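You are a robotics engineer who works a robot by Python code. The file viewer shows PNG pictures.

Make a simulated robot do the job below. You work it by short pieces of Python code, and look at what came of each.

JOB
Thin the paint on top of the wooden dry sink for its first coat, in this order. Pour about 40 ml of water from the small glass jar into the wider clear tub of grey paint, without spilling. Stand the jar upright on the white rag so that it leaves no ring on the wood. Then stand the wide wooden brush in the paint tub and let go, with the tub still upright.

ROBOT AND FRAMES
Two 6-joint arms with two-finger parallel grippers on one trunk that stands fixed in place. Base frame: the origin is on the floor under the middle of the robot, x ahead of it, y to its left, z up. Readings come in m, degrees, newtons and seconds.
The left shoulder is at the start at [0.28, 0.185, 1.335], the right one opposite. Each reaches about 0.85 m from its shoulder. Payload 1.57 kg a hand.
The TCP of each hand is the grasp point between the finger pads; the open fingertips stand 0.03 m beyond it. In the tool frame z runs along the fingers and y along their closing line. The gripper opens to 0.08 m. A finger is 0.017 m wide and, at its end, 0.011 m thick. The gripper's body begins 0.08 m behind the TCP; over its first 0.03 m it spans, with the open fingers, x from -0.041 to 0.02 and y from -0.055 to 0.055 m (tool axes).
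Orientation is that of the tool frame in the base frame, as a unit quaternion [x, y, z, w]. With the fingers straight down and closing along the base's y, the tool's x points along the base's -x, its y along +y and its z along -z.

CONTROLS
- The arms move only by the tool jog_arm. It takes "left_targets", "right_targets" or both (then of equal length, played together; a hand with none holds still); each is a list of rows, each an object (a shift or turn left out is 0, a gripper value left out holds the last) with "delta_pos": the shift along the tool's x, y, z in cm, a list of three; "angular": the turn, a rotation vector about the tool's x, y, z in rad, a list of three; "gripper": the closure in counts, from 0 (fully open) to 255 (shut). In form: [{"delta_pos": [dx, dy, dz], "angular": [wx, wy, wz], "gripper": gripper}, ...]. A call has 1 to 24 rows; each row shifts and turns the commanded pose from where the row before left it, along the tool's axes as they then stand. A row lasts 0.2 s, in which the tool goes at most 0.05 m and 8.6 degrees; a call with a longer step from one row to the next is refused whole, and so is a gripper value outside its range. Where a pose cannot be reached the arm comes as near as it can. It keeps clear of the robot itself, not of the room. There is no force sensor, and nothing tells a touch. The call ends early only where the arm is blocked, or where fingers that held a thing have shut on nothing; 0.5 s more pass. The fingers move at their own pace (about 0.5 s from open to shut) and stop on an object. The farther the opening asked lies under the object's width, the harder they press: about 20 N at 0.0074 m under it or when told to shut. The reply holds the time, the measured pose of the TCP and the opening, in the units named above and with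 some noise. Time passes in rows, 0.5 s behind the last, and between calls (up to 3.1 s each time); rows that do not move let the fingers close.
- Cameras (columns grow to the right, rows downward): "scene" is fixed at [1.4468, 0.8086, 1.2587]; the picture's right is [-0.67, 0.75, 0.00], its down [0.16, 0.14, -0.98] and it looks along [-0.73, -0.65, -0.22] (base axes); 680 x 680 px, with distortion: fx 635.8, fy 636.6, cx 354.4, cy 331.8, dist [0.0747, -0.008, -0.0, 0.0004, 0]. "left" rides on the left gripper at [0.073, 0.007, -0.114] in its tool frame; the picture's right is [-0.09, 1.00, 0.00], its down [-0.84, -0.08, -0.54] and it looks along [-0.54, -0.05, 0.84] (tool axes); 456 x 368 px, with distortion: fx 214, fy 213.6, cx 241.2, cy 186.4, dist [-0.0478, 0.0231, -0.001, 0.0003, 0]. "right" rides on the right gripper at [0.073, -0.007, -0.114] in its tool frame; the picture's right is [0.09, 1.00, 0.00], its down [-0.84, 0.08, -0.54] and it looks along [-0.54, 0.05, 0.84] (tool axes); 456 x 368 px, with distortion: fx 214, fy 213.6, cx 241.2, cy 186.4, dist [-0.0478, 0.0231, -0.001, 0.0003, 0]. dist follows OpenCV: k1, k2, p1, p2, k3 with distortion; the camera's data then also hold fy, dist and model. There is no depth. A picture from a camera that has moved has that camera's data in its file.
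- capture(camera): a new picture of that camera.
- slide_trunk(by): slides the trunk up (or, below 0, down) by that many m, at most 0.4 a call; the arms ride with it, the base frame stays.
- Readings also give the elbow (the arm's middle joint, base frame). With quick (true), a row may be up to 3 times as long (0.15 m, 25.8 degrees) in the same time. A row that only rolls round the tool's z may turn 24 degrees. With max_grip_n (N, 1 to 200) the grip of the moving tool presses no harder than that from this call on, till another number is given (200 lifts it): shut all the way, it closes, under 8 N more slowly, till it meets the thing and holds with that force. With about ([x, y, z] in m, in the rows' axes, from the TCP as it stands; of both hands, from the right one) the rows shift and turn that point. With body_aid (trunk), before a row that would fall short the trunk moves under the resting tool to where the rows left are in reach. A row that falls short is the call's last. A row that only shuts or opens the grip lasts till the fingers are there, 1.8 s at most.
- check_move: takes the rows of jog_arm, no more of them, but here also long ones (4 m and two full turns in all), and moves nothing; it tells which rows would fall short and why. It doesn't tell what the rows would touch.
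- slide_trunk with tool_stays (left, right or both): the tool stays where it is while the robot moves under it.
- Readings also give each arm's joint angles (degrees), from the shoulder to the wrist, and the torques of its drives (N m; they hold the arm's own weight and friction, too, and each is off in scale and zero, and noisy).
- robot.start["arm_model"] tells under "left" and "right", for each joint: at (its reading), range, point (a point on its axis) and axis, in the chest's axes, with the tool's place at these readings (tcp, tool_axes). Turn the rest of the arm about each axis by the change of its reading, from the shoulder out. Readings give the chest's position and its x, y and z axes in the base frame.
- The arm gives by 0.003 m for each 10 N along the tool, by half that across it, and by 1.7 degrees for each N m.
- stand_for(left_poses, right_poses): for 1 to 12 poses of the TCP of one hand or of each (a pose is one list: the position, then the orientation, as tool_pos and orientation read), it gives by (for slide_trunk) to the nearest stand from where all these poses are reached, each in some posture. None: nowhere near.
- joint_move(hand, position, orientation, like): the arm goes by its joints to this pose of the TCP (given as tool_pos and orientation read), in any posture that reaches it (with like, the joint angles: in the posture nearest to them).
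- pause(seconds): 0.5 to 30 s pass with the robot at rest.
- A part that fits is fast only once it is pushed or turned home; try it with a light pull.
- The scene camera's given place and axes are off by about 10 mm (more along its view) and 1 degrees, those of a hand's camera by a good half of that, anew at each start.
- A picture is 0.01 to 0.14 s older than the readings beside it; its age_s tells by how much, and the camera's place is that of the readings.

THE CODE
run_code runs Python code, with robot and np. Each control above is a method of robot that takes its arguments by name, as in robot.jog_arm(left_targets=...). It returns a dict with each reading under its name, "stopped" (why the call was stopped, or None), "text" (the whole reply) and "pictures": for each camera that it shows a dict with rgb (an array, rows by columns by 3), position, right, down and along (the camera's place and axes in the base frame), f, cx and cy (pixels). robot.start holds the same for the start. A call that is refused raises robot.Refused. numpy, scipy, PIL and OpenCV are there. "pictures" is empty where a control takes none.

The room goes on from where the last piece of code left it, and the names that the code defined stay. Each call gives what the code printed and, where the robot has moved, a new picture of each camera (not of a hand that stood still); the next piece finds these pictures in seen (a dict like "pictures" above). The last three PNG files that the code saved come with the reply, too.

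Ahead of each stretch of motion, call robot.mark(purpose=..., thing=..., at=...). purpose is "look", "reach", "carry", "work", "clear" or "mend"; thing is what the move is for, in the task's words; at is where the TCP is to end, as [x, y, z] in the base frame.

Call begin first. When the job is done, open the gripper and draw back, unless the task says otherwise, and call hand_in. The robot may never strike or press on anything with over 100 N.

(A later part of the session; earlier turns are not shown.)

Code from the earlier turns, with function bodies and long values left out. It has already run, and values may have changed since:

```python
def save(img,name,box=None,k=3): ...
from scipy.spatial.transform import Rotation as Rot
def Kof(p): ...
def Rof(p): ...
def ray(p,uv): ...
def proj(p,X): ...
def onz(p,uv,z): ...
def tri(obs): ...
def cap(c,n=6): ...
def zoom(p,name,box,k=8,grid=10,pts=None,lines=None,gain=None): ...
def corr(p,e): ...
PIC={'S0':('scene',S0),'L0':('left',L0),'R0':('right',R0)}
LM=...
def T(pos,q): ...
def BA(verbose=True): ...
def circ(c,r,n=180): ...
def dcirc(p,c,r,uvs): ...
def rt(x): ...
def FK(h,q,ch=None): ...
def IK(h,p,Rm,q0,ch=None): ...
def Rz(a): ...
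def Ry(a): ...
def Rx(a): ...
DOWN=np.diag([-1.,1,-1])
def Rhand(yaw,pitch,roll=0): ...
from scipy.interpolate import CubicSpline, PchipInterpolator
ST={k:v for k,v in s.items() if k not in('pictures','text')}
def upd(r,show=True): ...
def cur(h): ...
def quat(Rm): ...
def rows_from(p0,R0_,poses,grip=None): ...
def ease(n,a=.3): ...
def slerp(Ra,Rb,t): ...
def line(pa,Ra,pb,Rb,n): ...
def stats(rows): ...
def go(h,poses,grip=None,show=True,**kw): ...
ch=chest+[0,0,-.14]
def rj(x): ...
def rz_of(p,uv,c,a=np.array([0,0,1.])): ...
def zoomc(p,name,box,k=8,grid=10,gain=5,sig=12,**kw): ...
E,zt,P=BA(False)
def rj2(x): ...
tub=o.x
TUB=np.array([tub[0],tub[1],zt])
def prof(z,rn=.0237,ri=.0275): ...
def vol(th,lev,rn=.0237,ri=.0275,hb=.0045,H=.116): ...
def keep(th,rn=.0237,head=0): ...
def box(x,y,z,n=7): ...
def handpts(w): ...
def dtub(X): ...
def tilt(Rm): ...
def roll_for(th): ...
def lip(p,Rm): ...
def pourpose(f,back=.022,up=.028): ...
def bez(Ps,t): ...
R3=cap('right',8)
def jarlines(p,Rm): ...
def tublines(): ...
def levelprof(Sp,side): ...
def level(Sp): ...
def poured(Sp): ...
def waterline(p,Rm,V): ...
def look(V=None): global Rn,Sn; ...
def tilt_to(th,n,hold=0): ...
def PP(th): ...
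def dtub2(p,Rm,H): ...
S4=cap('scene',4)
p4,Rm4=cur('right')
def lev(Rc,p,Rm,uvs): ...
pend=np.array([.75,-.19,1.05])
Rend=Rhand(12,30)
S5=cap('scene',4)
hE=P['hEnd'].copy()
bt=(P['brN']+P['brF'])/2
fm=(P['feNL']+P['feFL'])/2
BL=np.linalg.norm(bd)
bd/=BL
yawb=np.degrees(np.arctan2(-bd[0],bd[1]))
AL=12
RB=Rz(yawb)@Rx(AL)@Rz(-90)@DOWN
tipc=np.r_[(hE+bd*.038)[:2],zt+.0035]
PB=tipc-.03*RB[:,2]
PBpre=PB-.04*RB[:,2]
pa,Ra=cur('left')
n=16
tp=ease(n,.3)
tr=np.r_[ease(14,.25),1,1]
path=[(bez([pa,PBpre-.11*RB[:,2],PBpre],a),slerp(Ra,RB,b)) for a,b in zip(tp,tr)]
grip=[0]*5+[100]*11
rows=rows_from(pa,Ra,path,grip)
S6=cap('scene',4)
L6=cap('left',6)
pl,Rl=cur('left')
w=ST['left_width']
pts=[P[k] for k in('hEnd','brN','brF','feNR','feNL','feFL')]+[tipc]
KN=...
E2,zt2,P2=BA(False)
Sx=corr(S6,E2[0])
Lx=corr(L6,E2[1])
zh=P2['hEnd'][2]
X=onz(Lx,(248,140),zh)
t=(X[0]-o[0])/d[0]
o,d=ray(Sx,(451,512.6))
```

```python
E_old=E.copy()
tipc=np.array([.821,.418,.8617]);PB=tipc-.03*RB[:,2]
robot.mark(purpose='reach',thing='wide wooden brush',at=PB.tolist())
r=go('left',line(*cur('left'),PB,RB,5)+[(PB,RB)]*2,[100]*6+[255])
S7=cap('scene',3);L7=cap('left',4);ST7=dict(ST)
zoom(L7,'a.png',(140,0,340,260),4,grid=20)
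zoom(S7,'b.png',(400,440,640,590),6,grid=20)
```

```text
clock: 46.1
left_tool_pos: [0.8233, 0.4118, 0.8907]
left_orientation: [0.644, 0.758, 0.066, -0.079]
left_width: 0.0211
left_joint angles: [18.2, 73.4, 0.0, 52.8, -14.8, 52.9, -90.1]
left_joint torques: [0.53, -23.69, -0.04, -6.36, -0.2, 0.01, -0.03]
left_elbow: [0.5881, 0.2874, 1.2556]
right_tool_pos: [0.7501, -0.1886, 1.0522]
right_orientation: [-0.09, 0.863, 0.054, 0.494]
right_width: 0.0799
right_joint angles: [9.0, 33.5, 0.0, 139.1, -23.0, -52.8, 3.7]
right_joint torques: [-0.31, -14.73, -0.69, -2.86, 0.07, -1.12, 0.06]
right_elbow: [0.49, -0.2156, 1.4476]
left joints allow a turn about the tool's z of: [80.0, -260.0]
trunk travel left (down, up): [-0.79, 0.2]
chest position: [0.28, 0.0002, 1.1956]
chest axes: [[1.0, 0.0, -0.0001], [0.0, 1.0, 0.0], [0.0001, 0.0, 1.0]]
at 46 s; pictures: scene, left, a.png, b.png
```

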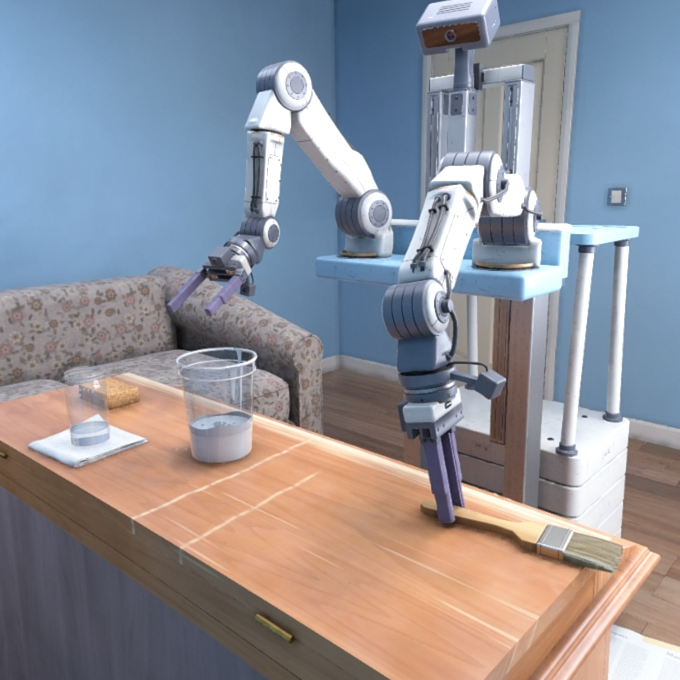

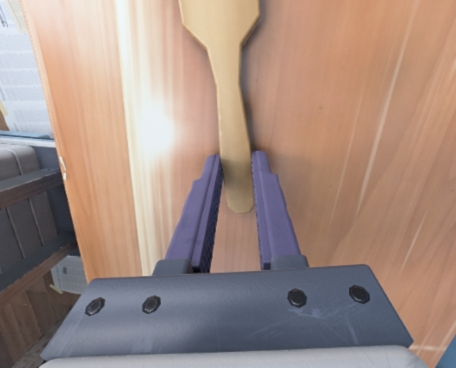

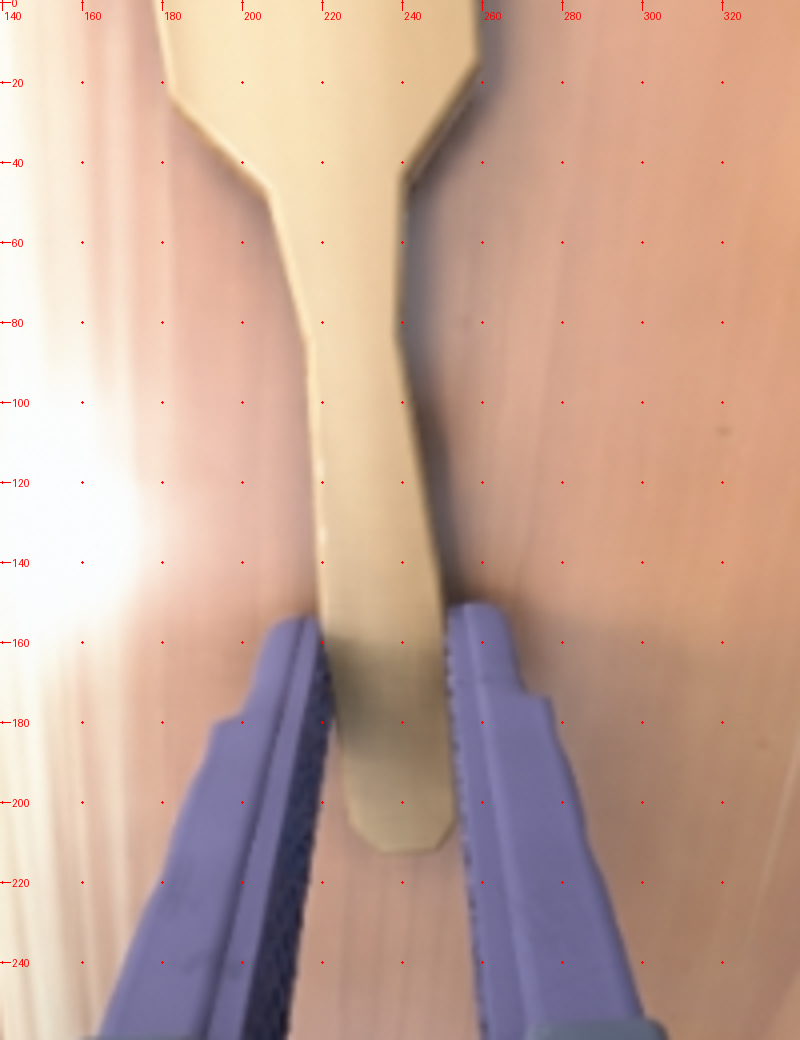

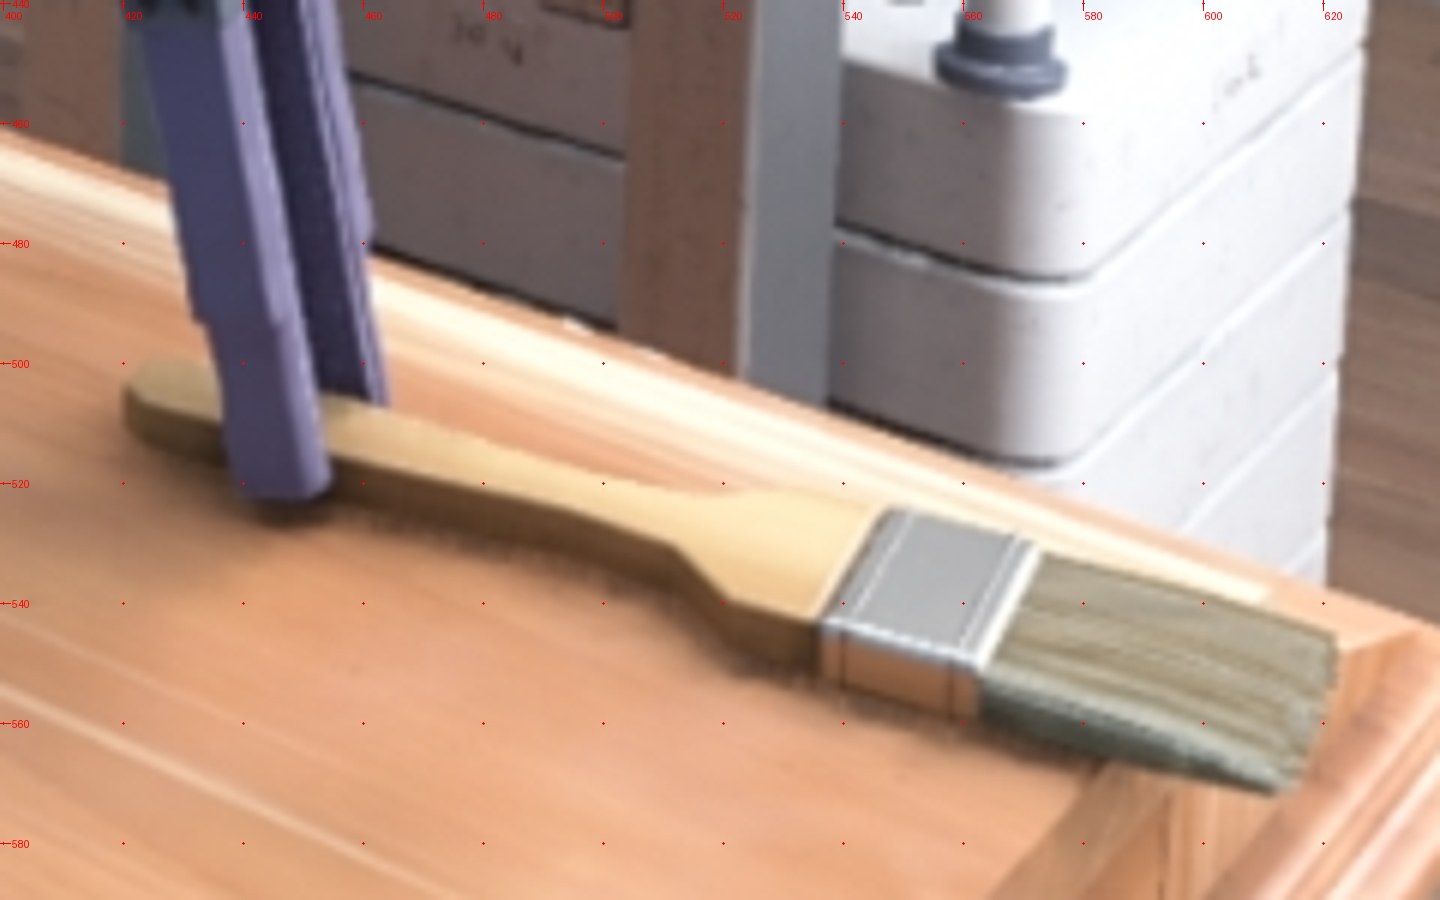

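```python
p7,R7=cur('left')
tipW=np.array([.7908,.6033,.8645]);endW=np.array([.8282,.3788,.863])
BT=R7.T@(tipW-p7);BE=R7.T@(endW-p7);bdir=(BT-BE)/np.linalg.norm(BT-BE);bn=R7.T@[0,0,1.];bn-=bdir*(bn@bdir);bn/=np.linalg.norm(bn);bw=np.cross(bdir,bn)
BLn=np.linalg.norm(BT-BE)
BP=np.array([BE+bdir*s_+bw*np.interp(s_,[0,.045,.095,.118,.133,.175,BLn],[.0105,.0118,.008,.011,.0235,.024,.0275])*u+bn*v*np.interp(s_,[0,.18,BLn],[.0045,.0055,.003]) for s_ in np.linspace(0,BLn,115) for u in(-1,0,1) for v in(-1,1)])
def bpose(yaw,lean,off,h):
    u=Rz(yaw)@[0,1.,0];l=np.radians(lean);d=u*np.sin(l)-np.array([0,0,np.cos(l)]);nn=u*np.cos(l)+np.array([0,0,np.sin(l)])
    Rm=np.c_[d,nn,np.cross(d,nn)]@np.c_[bdir,bn,bw].T
    return TUB+u*off+[0,0,h]-Rm@BT,Rm
YW,LEAN=30,22
ph,Rh=bpose(YW,LEAN,.012,.182);print(ph)
n=24;tt=np.arange(1,n+1)/n
tp=PchipInterpolator([0,.1,.35,.7,.9,1],[0,.035,.33,.82,.975,1])(tt)
tr=PchipInterpolator([0,.1,.22,.5,.8,1],[0,0,.09,.53,.93,1])(tt)
path=[(bez([p7,p7+[0,0,.17],ph+[-.03,.24,.015],ph],a),slerp(R7,Rh,b)) for a,b in zip(tp,tr)]
q=ST['left_joint angles'];HL=handpts(.022)
for p,Rm in path:
    q,e=IK('left',p,Rm,q,ch);X=p+BP@Rm.T;hang=p+.03*Rm[:,2]-[0,0,.19]
    print(p.round(3),q.round(0),round(e,2),'low %.3f tub %.3f hang %.3f'%(X[:,2].min()-zt,dtub(X),dtub(hang[None])))
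rows=rows_from(p7,R7,path);print(stats(rows));print(robot.check_move(left_targets=rows)['text'])
pf,Rf=bpose(YW,LEAN,.012,.004);print(pf,IK('left',pf,Rf,q,ch),dtub2(pf,Rf,BP),dtub2(pf,Rf,handpts(.05)))
```

```text
[0.89954094 0.00585207 1.22974395]
[0.823 0.412 0.896] [ 18.  73.   0.  54. -15.  53. -90.] 0.0 low 0.006 tub 0.300 hang 0.340
[0.823 0.411 0.904] [ 18.  71.   0.  54. -15.  54. -90.] 0.0 low 0.015 tub 0.298 hang 0.340
[0.824 0.411 0.917] [ 18.  70.   0.  55. -14.  54. -91.] 0.0 low 0.026 tub 0.296 hang 0.339
[0.824 0.408 0.936] [ 19.  68.   0.  56. -11.  56. -92.] 0.0 low 0.040 tub 0.291 hang 0.335
[0.826 0.403 0.961] [ 19.  65.   0.  56.  -7.  58. -95.] 0.0 low 0.056 tub 0.282 hang 0.328
[0.828 0.394 0.989] [ 20.  62.   0.  56.  -4.  60. -96.] 0.0 low 0.074 tub 0.269 hang 0.318
[0.831 0.382 1.018] [ 20.  59.   0.  56.   1.  63. -97.] 0.0 low 0.090 tub 0.252 hang 0.303
[0.835 0.367 1.046] [ 20.  56.   0.  56.   6.  66. -98.] 0.0 low 0.103 tub 0.233 hang 0.286
[0.839 0.351 1.071] [ 20.  54.   0.  55.  11.  69. -99.] 0.0 low 0.113 tub 0.219 hang 0.266
[0.843 0.33  1.098] [ 20.  52.   0.  55.  16.  71. -98.] 0.0 low 0.125 tub 0.206 hang 0.241
[0.849 0.305 1.124] [ 19.  50.   0.  55.  21.  73. -97.] 0.0 low 0.138 tub 0.196 hang 0.211
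[0.855 0.277 1.148] [ 18.  48.   0.  55.  25.  74. -95.] 0.0 low 0.151 tub 0.190 hang 0.178
[0.861 0.246 1.17 ] [ 16.  46.   0.  56.  30.  74. -93.] 0.0 low 0.163 tub 0.188 hang 0.143
[0.867 0.213 1.189] [ 14.  45.   0.  58.  34.  73. -91.] 0.0 low 0.172 tub 0.177 hang 0.107
[0.873 0.18  1.203] [ 12.  43.   0.  60.  39.  71. -90.] 0.0 low 0.178 tub 0.153 hang 0.071
[0.879 0.15  1.214] [ 10.  42.   0.  62.  44.  68. -90.] 0.0 low 0.181 tub 0.126 hang 0.037
[0.883 0.123 1.221] [  9.  41.   0.  65.  48.  65. -90.] 0.0 low 0.183 tub 0.097 hang 0.009
[0.887 0.097 1.226] [  7.  40.   0.  67.  52.  62. -90.] 0.0 low 0.184 tub 0.069 hang 0.008
[0.891 0.072 1.229] [  4.  40.   0.  68.  55.  60. -90.] 0.0 low 0.184 tub 0.044 hang 0.012
[0.894 0.049 1.23 ] [  2.  40.   0.  68.  57.  58. -90.] 0.0 low 0.184 tub 0.034 hang 0.014
[0.896 0.031 1.231] [  0.  40.   0.  69.  59.  56. -90.] 0.0 low 0.183 tub 0.033 hang 0.015
[0.898 0.02  1.23 ] [ -1.  40.   0.  69.  61.  54. -91.] 0.0 low 0.182 tub 0.032 hang 0.015
[0.899 0.011 1.23 ] [ -1.  41.   0.  70.  62.  53. -91.] 0.0 low 0.181 tub 0.031 hang 0.015
[0.9   0.006 1.23 ] [ -2.  41.   0.  70.  63.  53. -91.] 0.0 low 0.181 tub 0.030 hang 0.015
n=24 max step 3.9 cm 5.3 deg
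every row is in reach
[0.89954094 0.00585207 1.05174395] (array([  -1.87692677,   55.60771135,    0.        ,   77.98310886,
         82.28507056,   45.70572821, -120.78591221]), 3.5443252994464373e-14) (np.float64(0.0022), array([ 0.025, -0.011,  0.038])) (np.float64(0.0201), array([ 0.008, -0.025,  0.03 ]))
at 46 s; pictures: scene
```

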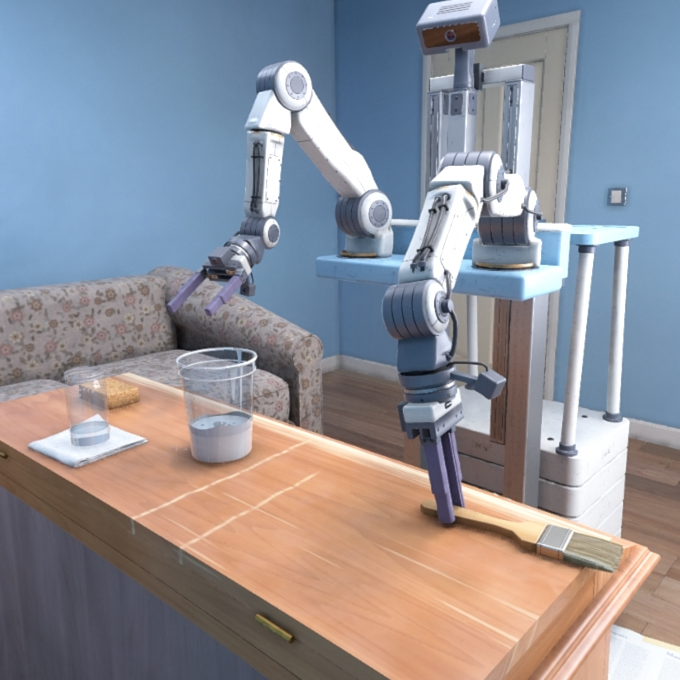

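```python
robot.mark(purpose='carry',thing='wide wooden brush, into the paint tub',at=pf.tolist())
r=go('left',path)
S8=cap('scene',3);L8=cap('left',3);R8=cap('right',4)
def outline(p,Rm):
    B=BP.reshape(115,3,2,3);return [p+np.vstack([B[:,0,k],B[::-1,2,k],B[:1,0,k]])@Rm.T for k in(1,)]
Sx=corr(S8,E2[0]);Rx_=corr(R8,E2[2]);ls=outline(*cur('left'))+tublines()
zoom(Sx,'a.png',(140,160,320,390),5,grid=10,lines=[proj(Sx,l) for l in ls])
zoom(Rx_,'b.png',(290,30,456,330),4,grid=10,lines=[proj(Rx_,l) for l in ls])
zoom(L8,'c.png',(140,0,340,260),4,grid=20)
```

```text
clock: 51.9
left_tool_pos: [0.8983, 0.0055, 1.2276]
left_orientation: [0.446, 0.761, -0.236, 0.407]
left_width: 0.0211
left_joint angles: [-2.0, 40.6, 0.0, 70.0, 62.5, 52.7, -91.6]
left_joint torques: [-0.07, -19.98, 0.08, -8.38, 1.08, -0.04, -0.04]
left_elbow: [0.5201, 0.1779, 1.4205]
right_tool_pos: [0.7502, -0.1886, 1.0522]
right_orientation: [-0.09, 0.863, 0.054, 0.494]
right_width: 0.0799
right_joint angles: [9.0, 33.5, 0.0, 139.1, -23.0, -52.8, 3.7]
right_joint torques: [-0.38, -14.65, -0.81, -3.03, 0.08, -1.1, 0.04]
right_elbow: [0.49, -0.2156, 1.4476]
left joints allow a turn about the tool's z of: [80.0, -260.0]
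trunk travel left (down, up): [-0.79, 0.2]
chest position: [0.28, 0.0002, 1.1956]
chest axes: [[1.0, 0.0, -0.0001], [0.0, 1.0, 0.0], [0.0001, 0.0, 1.0]]
at 52 s; pictures: scene, left, a.png, b.png, c.png
```

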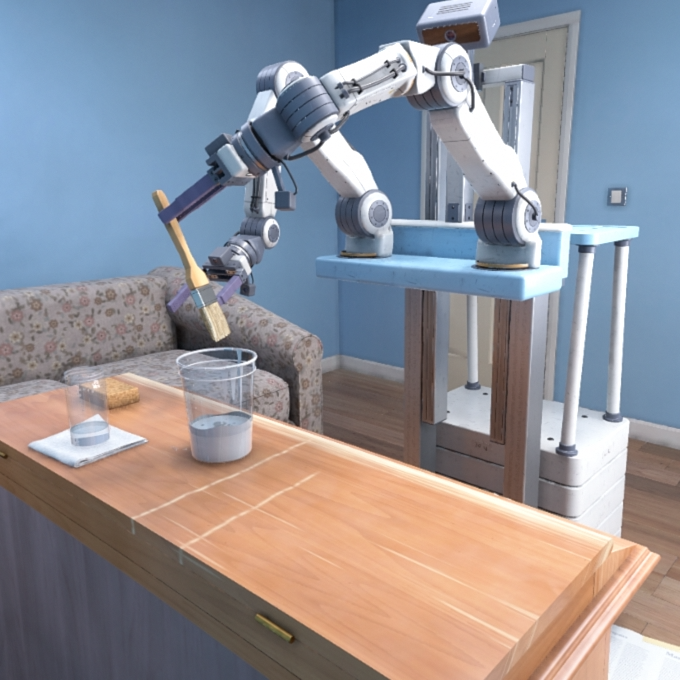

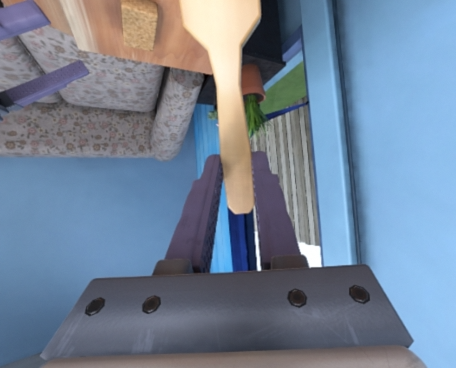

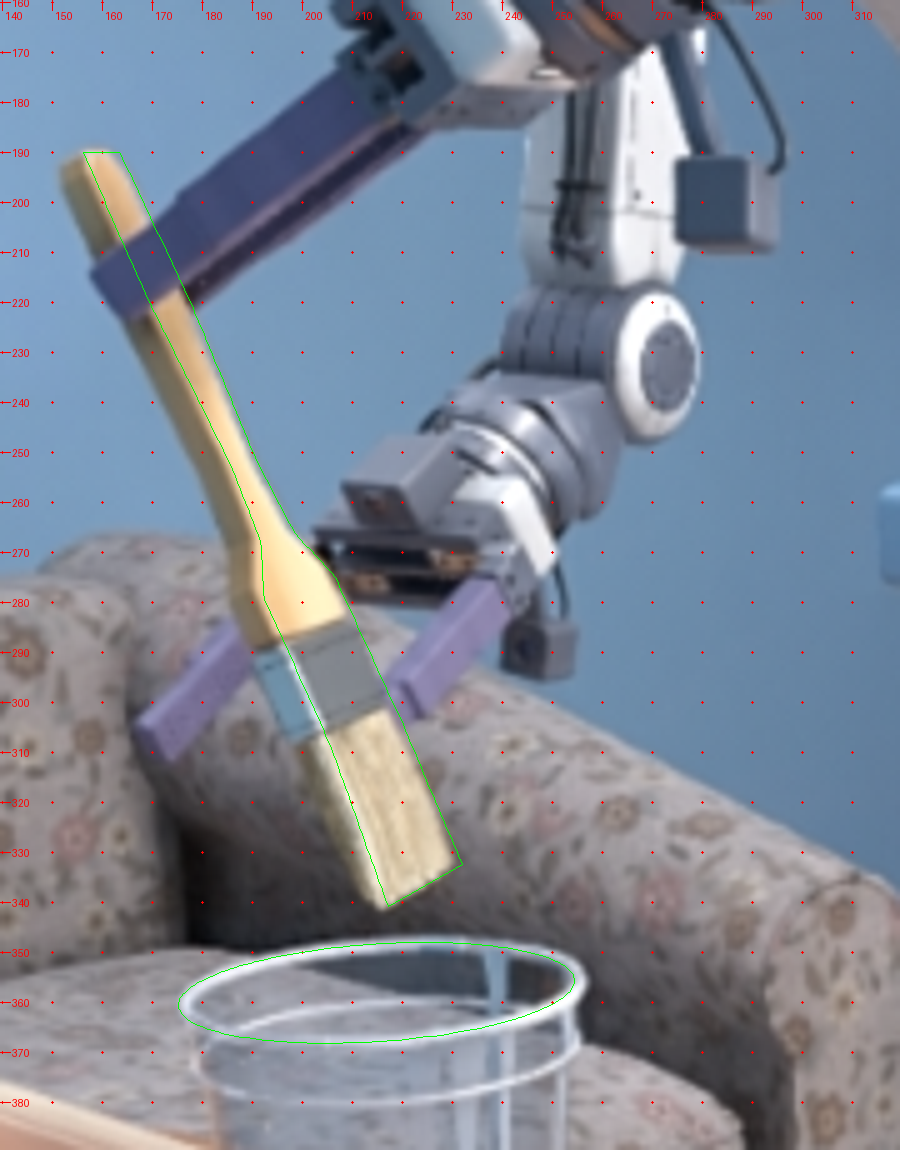

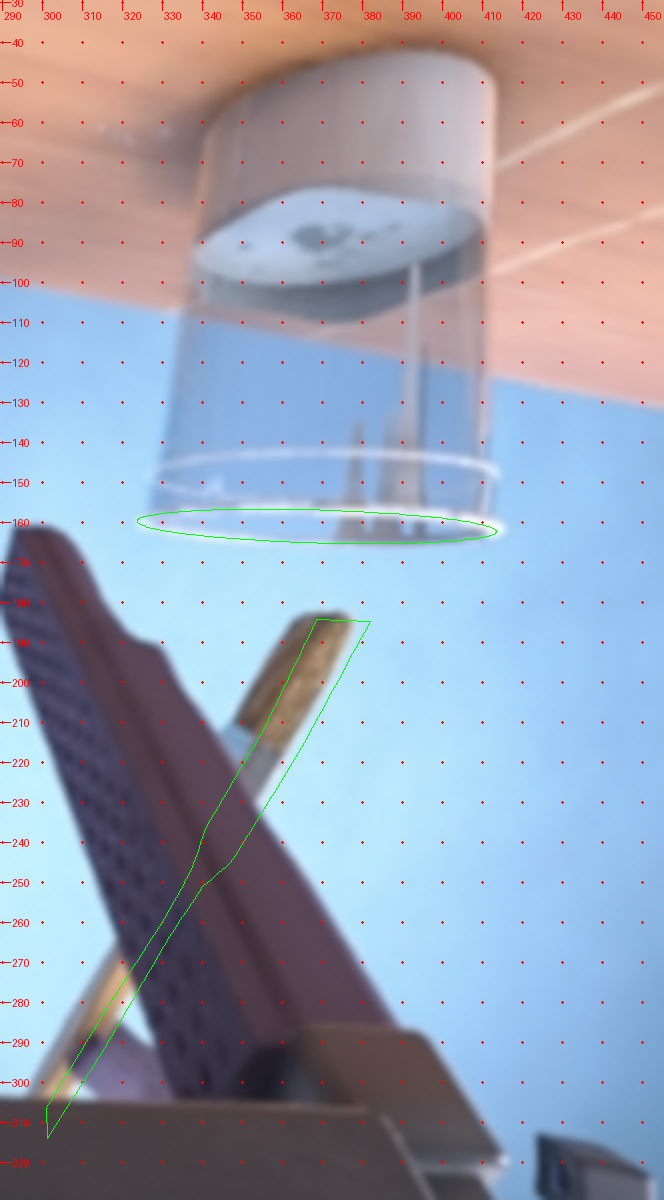

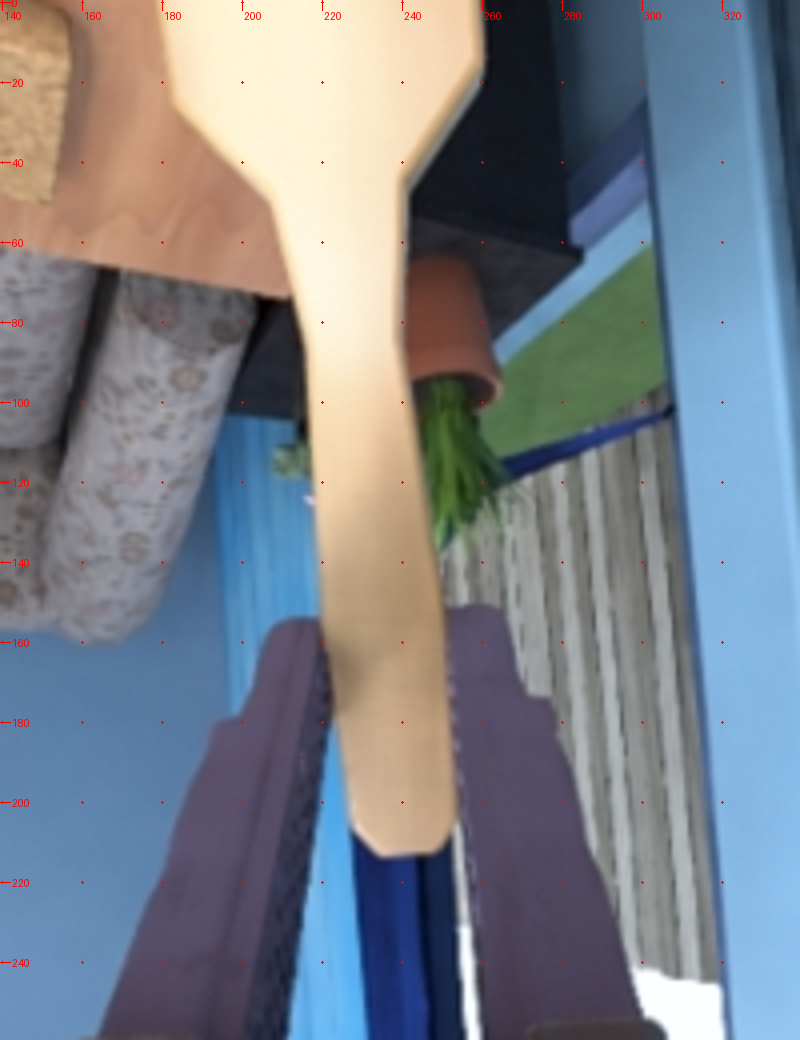

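```python
pf,Rf=bpose(YW,LEAN,.019,.0065)
robot.mark(purpose='carry',thing='wide wooden brush, into the paint tub',at=pf.tolist())
pa,Ra=cur('left');n=14;tt=np.arange(1,n+1)/n
tp=PchipInterpolator([0,.12,.45,.75,1],[0,.09,.6,.91,1])(tt)
u=Rz(YW)@[0,1.,0]
path=[(bez([pa,(pa+pf)/2+u*.012,pf],a),slerp(Ra,Rf,a)) for a in tp]
r=go('left',path)
S9=cap('scene',3);L9=cap('left',3);R9=cap('right',4)
Sx=corr(S9,E2[0]);Rx_=corr(R9,E2[2]);ls=outline(*cur('left'))+[circ(TUB,tub[4])]
zoom(Sx,'a.png',(145,305,285,475),7,grid=10,lines=[proj(Sx,l) for l in ls])
zoom(Rx_,'b.png',(290,30,456,230),6,grid=10)
zoom(L9,'c.png',(100,0,380,230),4,grid=20)
p,Rm=cur('left');print(p+Rm@BT-TUB)
```

```text
clock: 55.2
left_tool_pos: [0.8965, 0.0091, 1.0542]
left_orientation: [0.438, 0.763, -0.237, 0.412]
left_width: 0.0211
left_joint angles: [-1.4, 54.7, 0.0, 79.6, 83.0, 46.0, -121.8]
left_joint torques: [-0.15, -21.42, 0.04, -7.09, 0.85, 0.38, -0.03]
left_elbow: [0.5695, 0.1786, 1.3535]
right_tool_pos: [0.7502, -0.1885, 1.0522]
right_orientation: [-0.089, 0.863, 0.053, 0.494]
right_width: 0.0799
right_joint angles: [9.0, 33.5, 0.0, 139.1, -23.0, -52.8, 3.7]
right_joint torques: [-0.41, -14.61, -0.74, -2.98, 0.09, -1.14, 0.04]
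right_elbow: [0.49, -0.2156, 1.4476]
left joints allow a turn about the tool's z of: [50.0, -290.0]
trunk travel left (down, up): [-0.79, 0.2]
chest position: [0.28, 0.0002, 1.1956]
chest axes: [[1.0, 0.0, -0.0001], [0.0, 1.0, 0.0], [0.0001, 0.0, 1.0]]
[-0.00941578  0.01264607  0.00629445]
at 55 s; pictures: scene, left, a.png, b.png, c.png
```

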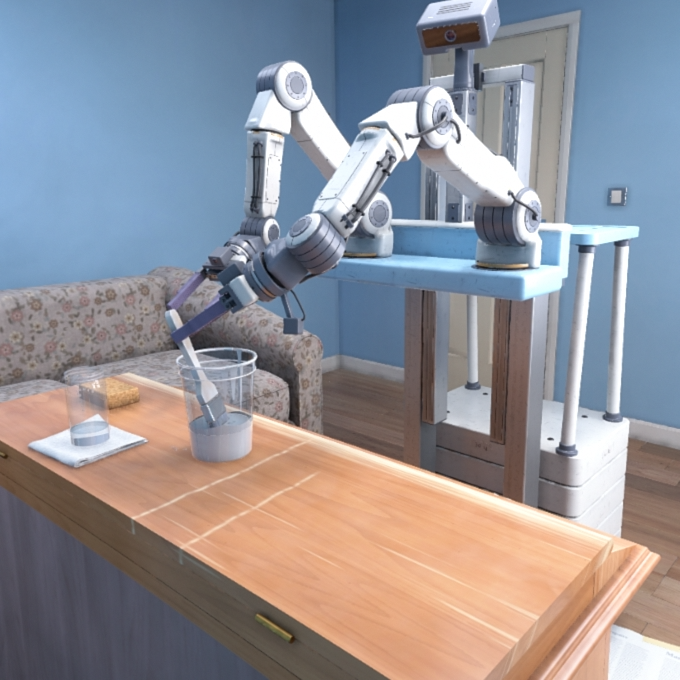

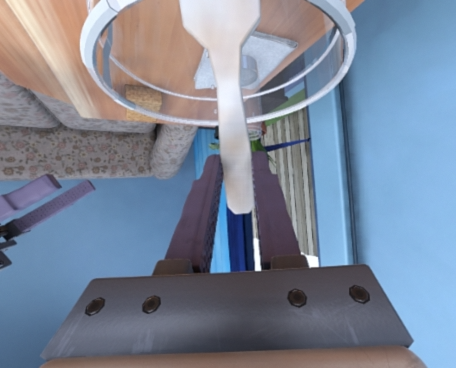

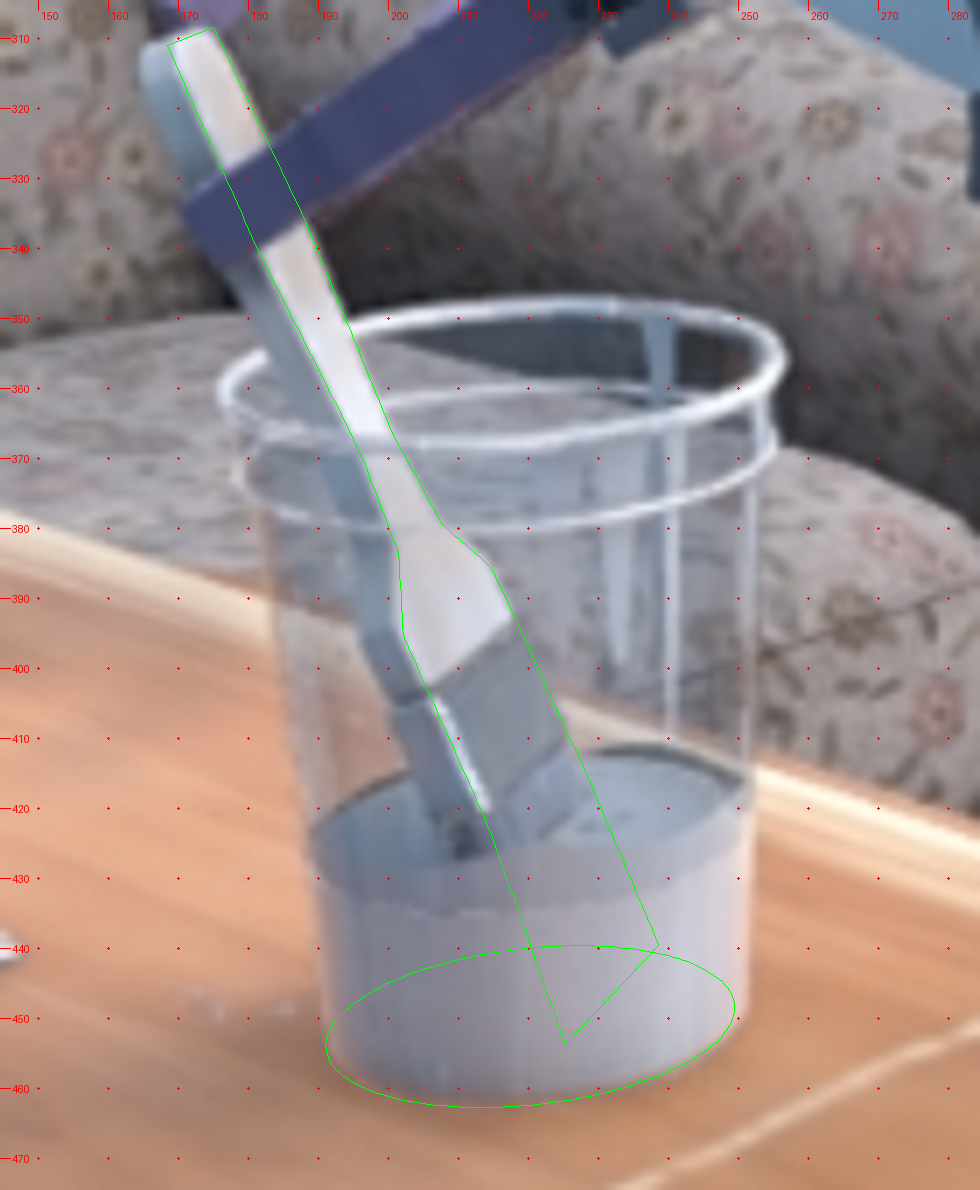

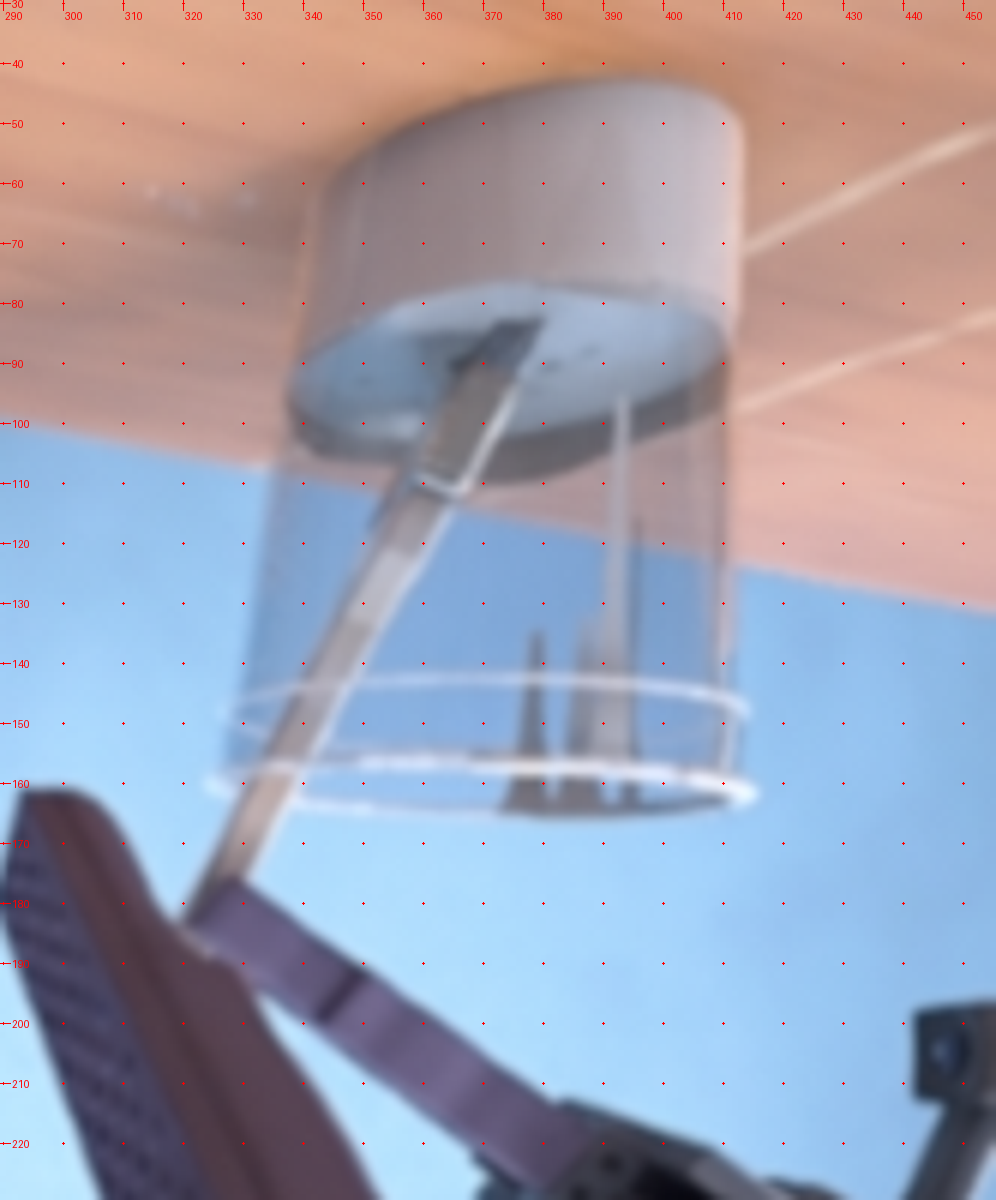

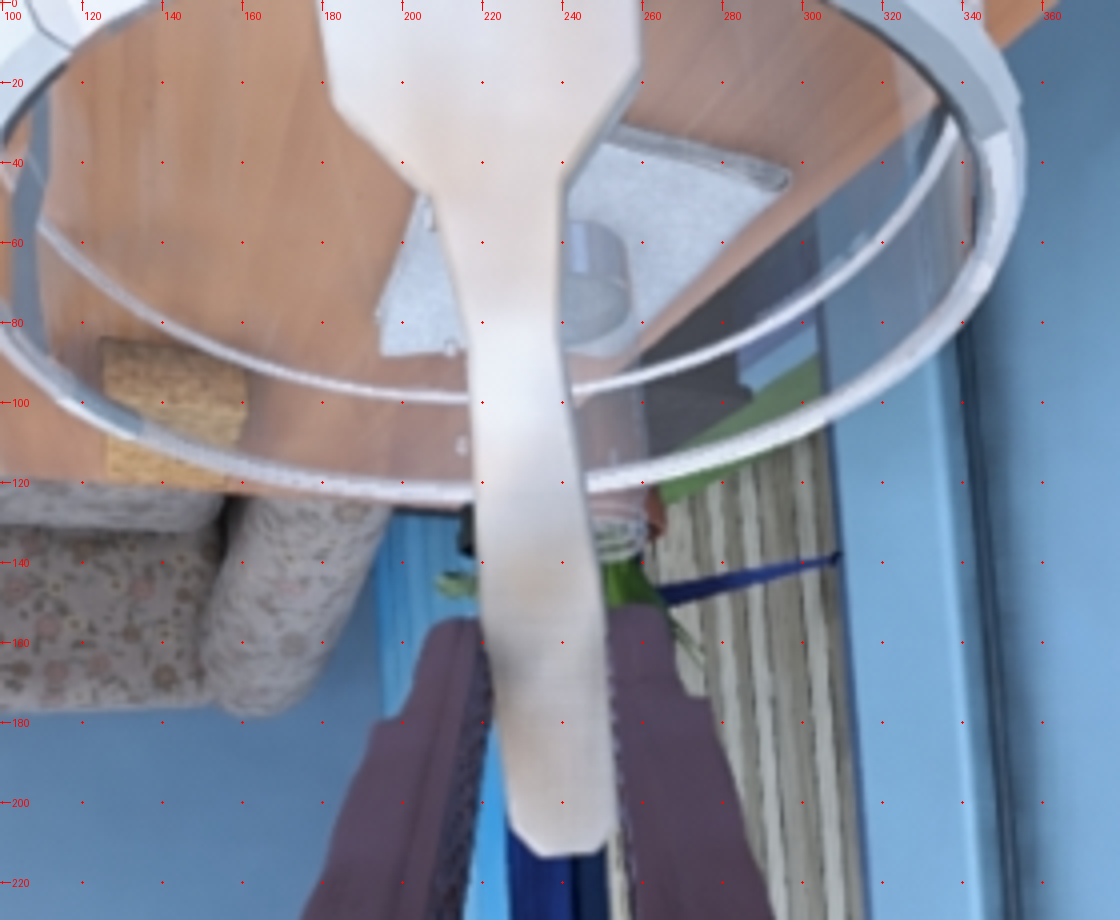

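```python
pa,Ra=cur('left');tipn=pa+Ra@BT
dR=Rot.from_rotvec(np.cross(u,[0,0,1.])*np.radians(1.0)).as_matrix()
Rb=dR@Ra;pb=tipn+[0,0,-.0025]-Rb@BT;print(pb-pa,(pb-pa)@u)
robot.mark(purpose='carry',thing='wide wooden brush, into the paint tub',at=pb.tolist())
r=go('left',line(pa,Ra,pb,Rb,2),show=False);print(r['left_tool_pos'],r['left_joint torques'],r['stopped'])
pa,Ra=cur('left');pend=np.array([.74,.24,1.17])
robot.mark(purpose='clear',thing='wide wooden brush',at=pend.tolist())
r=upd(robot.jog_arm(left_targets=[{'gripper':165},{'gripper':90}]),False);print(r['left_width'],r['stopped'])
S10=cap('scene',2);R10=cap('right',2)
zoom(S10,'a.png',(145,305,285,475),6,grid=10)
zoom(R10,'b.png',(290,30,456,230),5,grid=10)
```

```text
[ 0.0016578  -0.00287139 -0.0033413 ] -0.003315593903908287
[0.8974, 0.0084, 1.053] [-0.49, -19.66, 0.0, -6.31, 0.42, 0.13, 0.05] None
0.0515 None
at 57 s; pictures: scene, left, a.png, b.png
```

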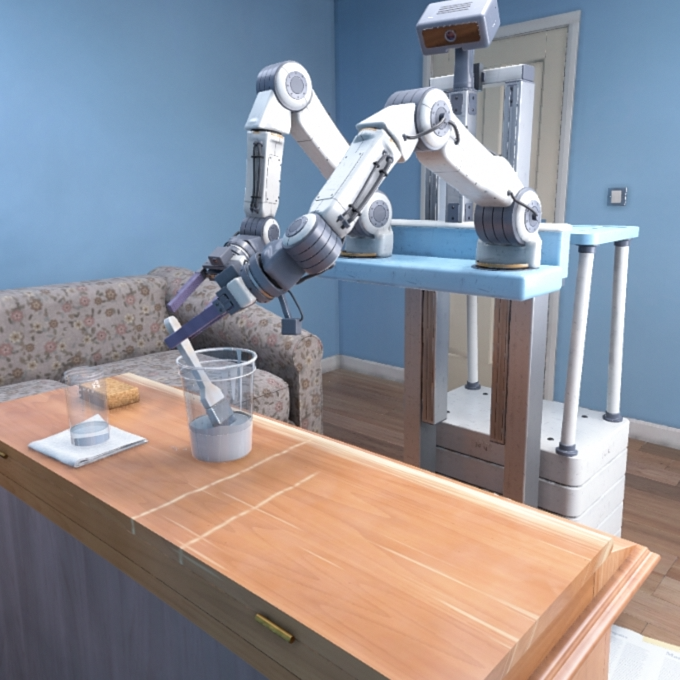

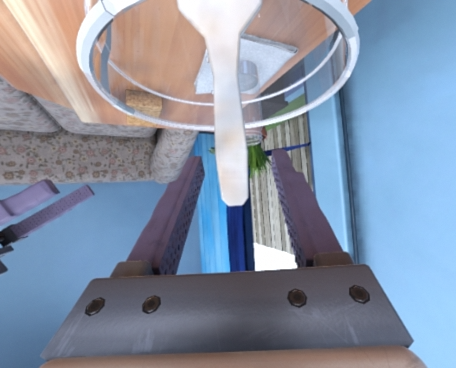

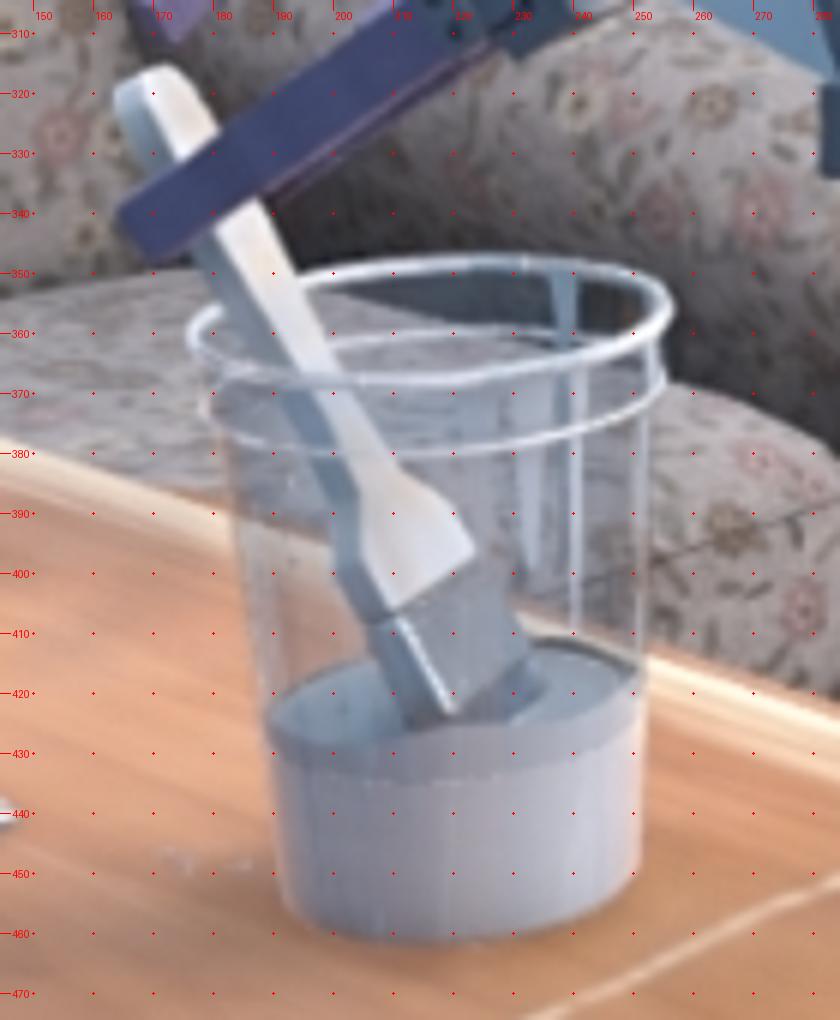

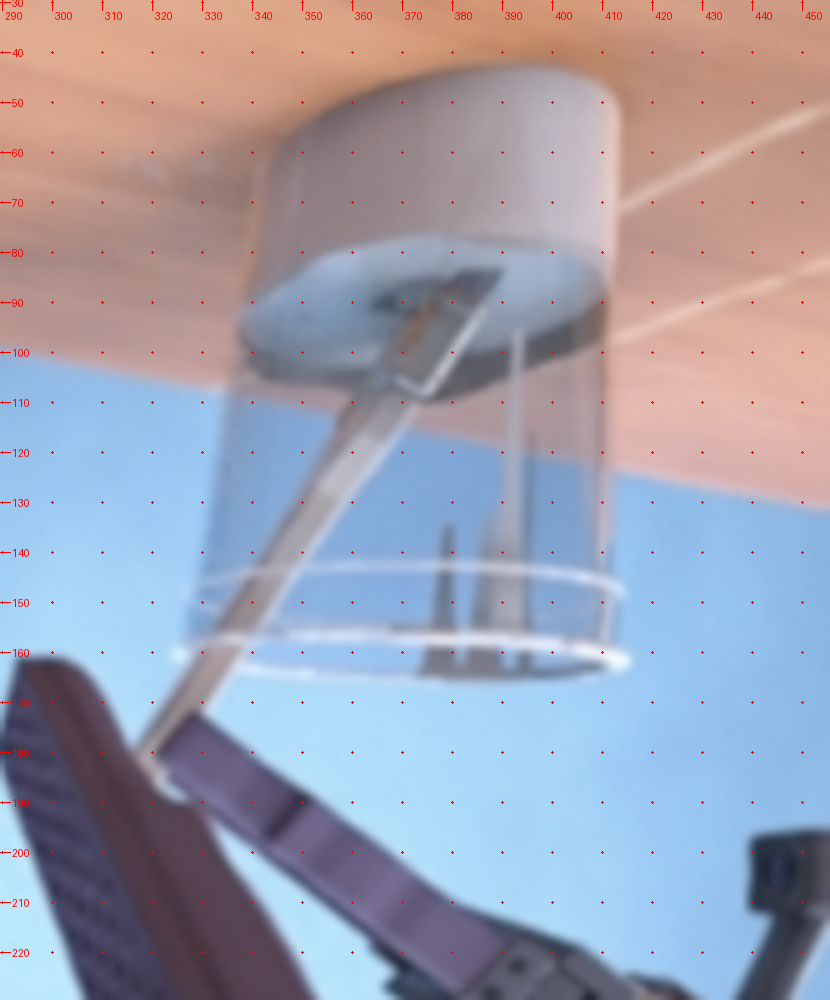

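```python
pa,Ra=cur('left');pend=pa-.2*Ra[:,2]
path=line(pa,Ra,pend,Ra,8);rows=rows_from(pa,Ra,path,0);print(stats(rows))
t=robot.check_move(left_targets=rows)['text'];assert 'every row is in reach' in t,t
robot.mark(purpose='clear',thing='wide wooden brush',at=pend.tolist())
r=go('left',path,0)
S11=cap('scene',4);R11=cap('right',4)
zoom(S11,'a.png',(10,300,290,490),5,grid=0)
zoom(R11,'b.png',(170,25,440,200),5,grid=0)
```

```text
n=8 max step 3.6 cm 0.0 deg
clock: 59.1
left_tool_pos: [0.8131, 0.151, 1.1645]
left_orientation: [0.442, 0.766, -0.233, 0.404]
left_width: 0.0799
left_joint angles: [16.0, 33.6, 0.0, 96.2, 69.2, 58.9, -119.6]
left_joint torques: [0.27, -17.04, -0.05, -7.03, 0.75, 0.44, 0.05]
left_elbow: [0.4803, 0.2447, 1.4471]
right_tool_pos: [0.7502, -0.1885, 1.0522]
right_orientation: [-0.089, 0.863, 0.054, 0.494]
right_width: 0.0799
right_joint angles: [9.0, 33.5, 0.0, 139.1, -23.0, -52.8, 3.7]
right_joint torques: [-0.57, -14.96, -0.67, -2.99, 0.1, -1.11, 0.06]
right_elbow: [0.488, -0.2187, 1.4497]
left joints allow a turn about the tool's z of: [50.0, -290.0]
trunk travel left (down, up): [-0.79, 0.2]
chest position: [0.28, 0.0002, 1.1955]
chest axes: [[1.0, 0.0, -0.0001], [0.0, 1.0, 0.0], [0.0001, 0.0, 1.0]]
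at 59 s; pictures: scene, left, a.png, b.png
```

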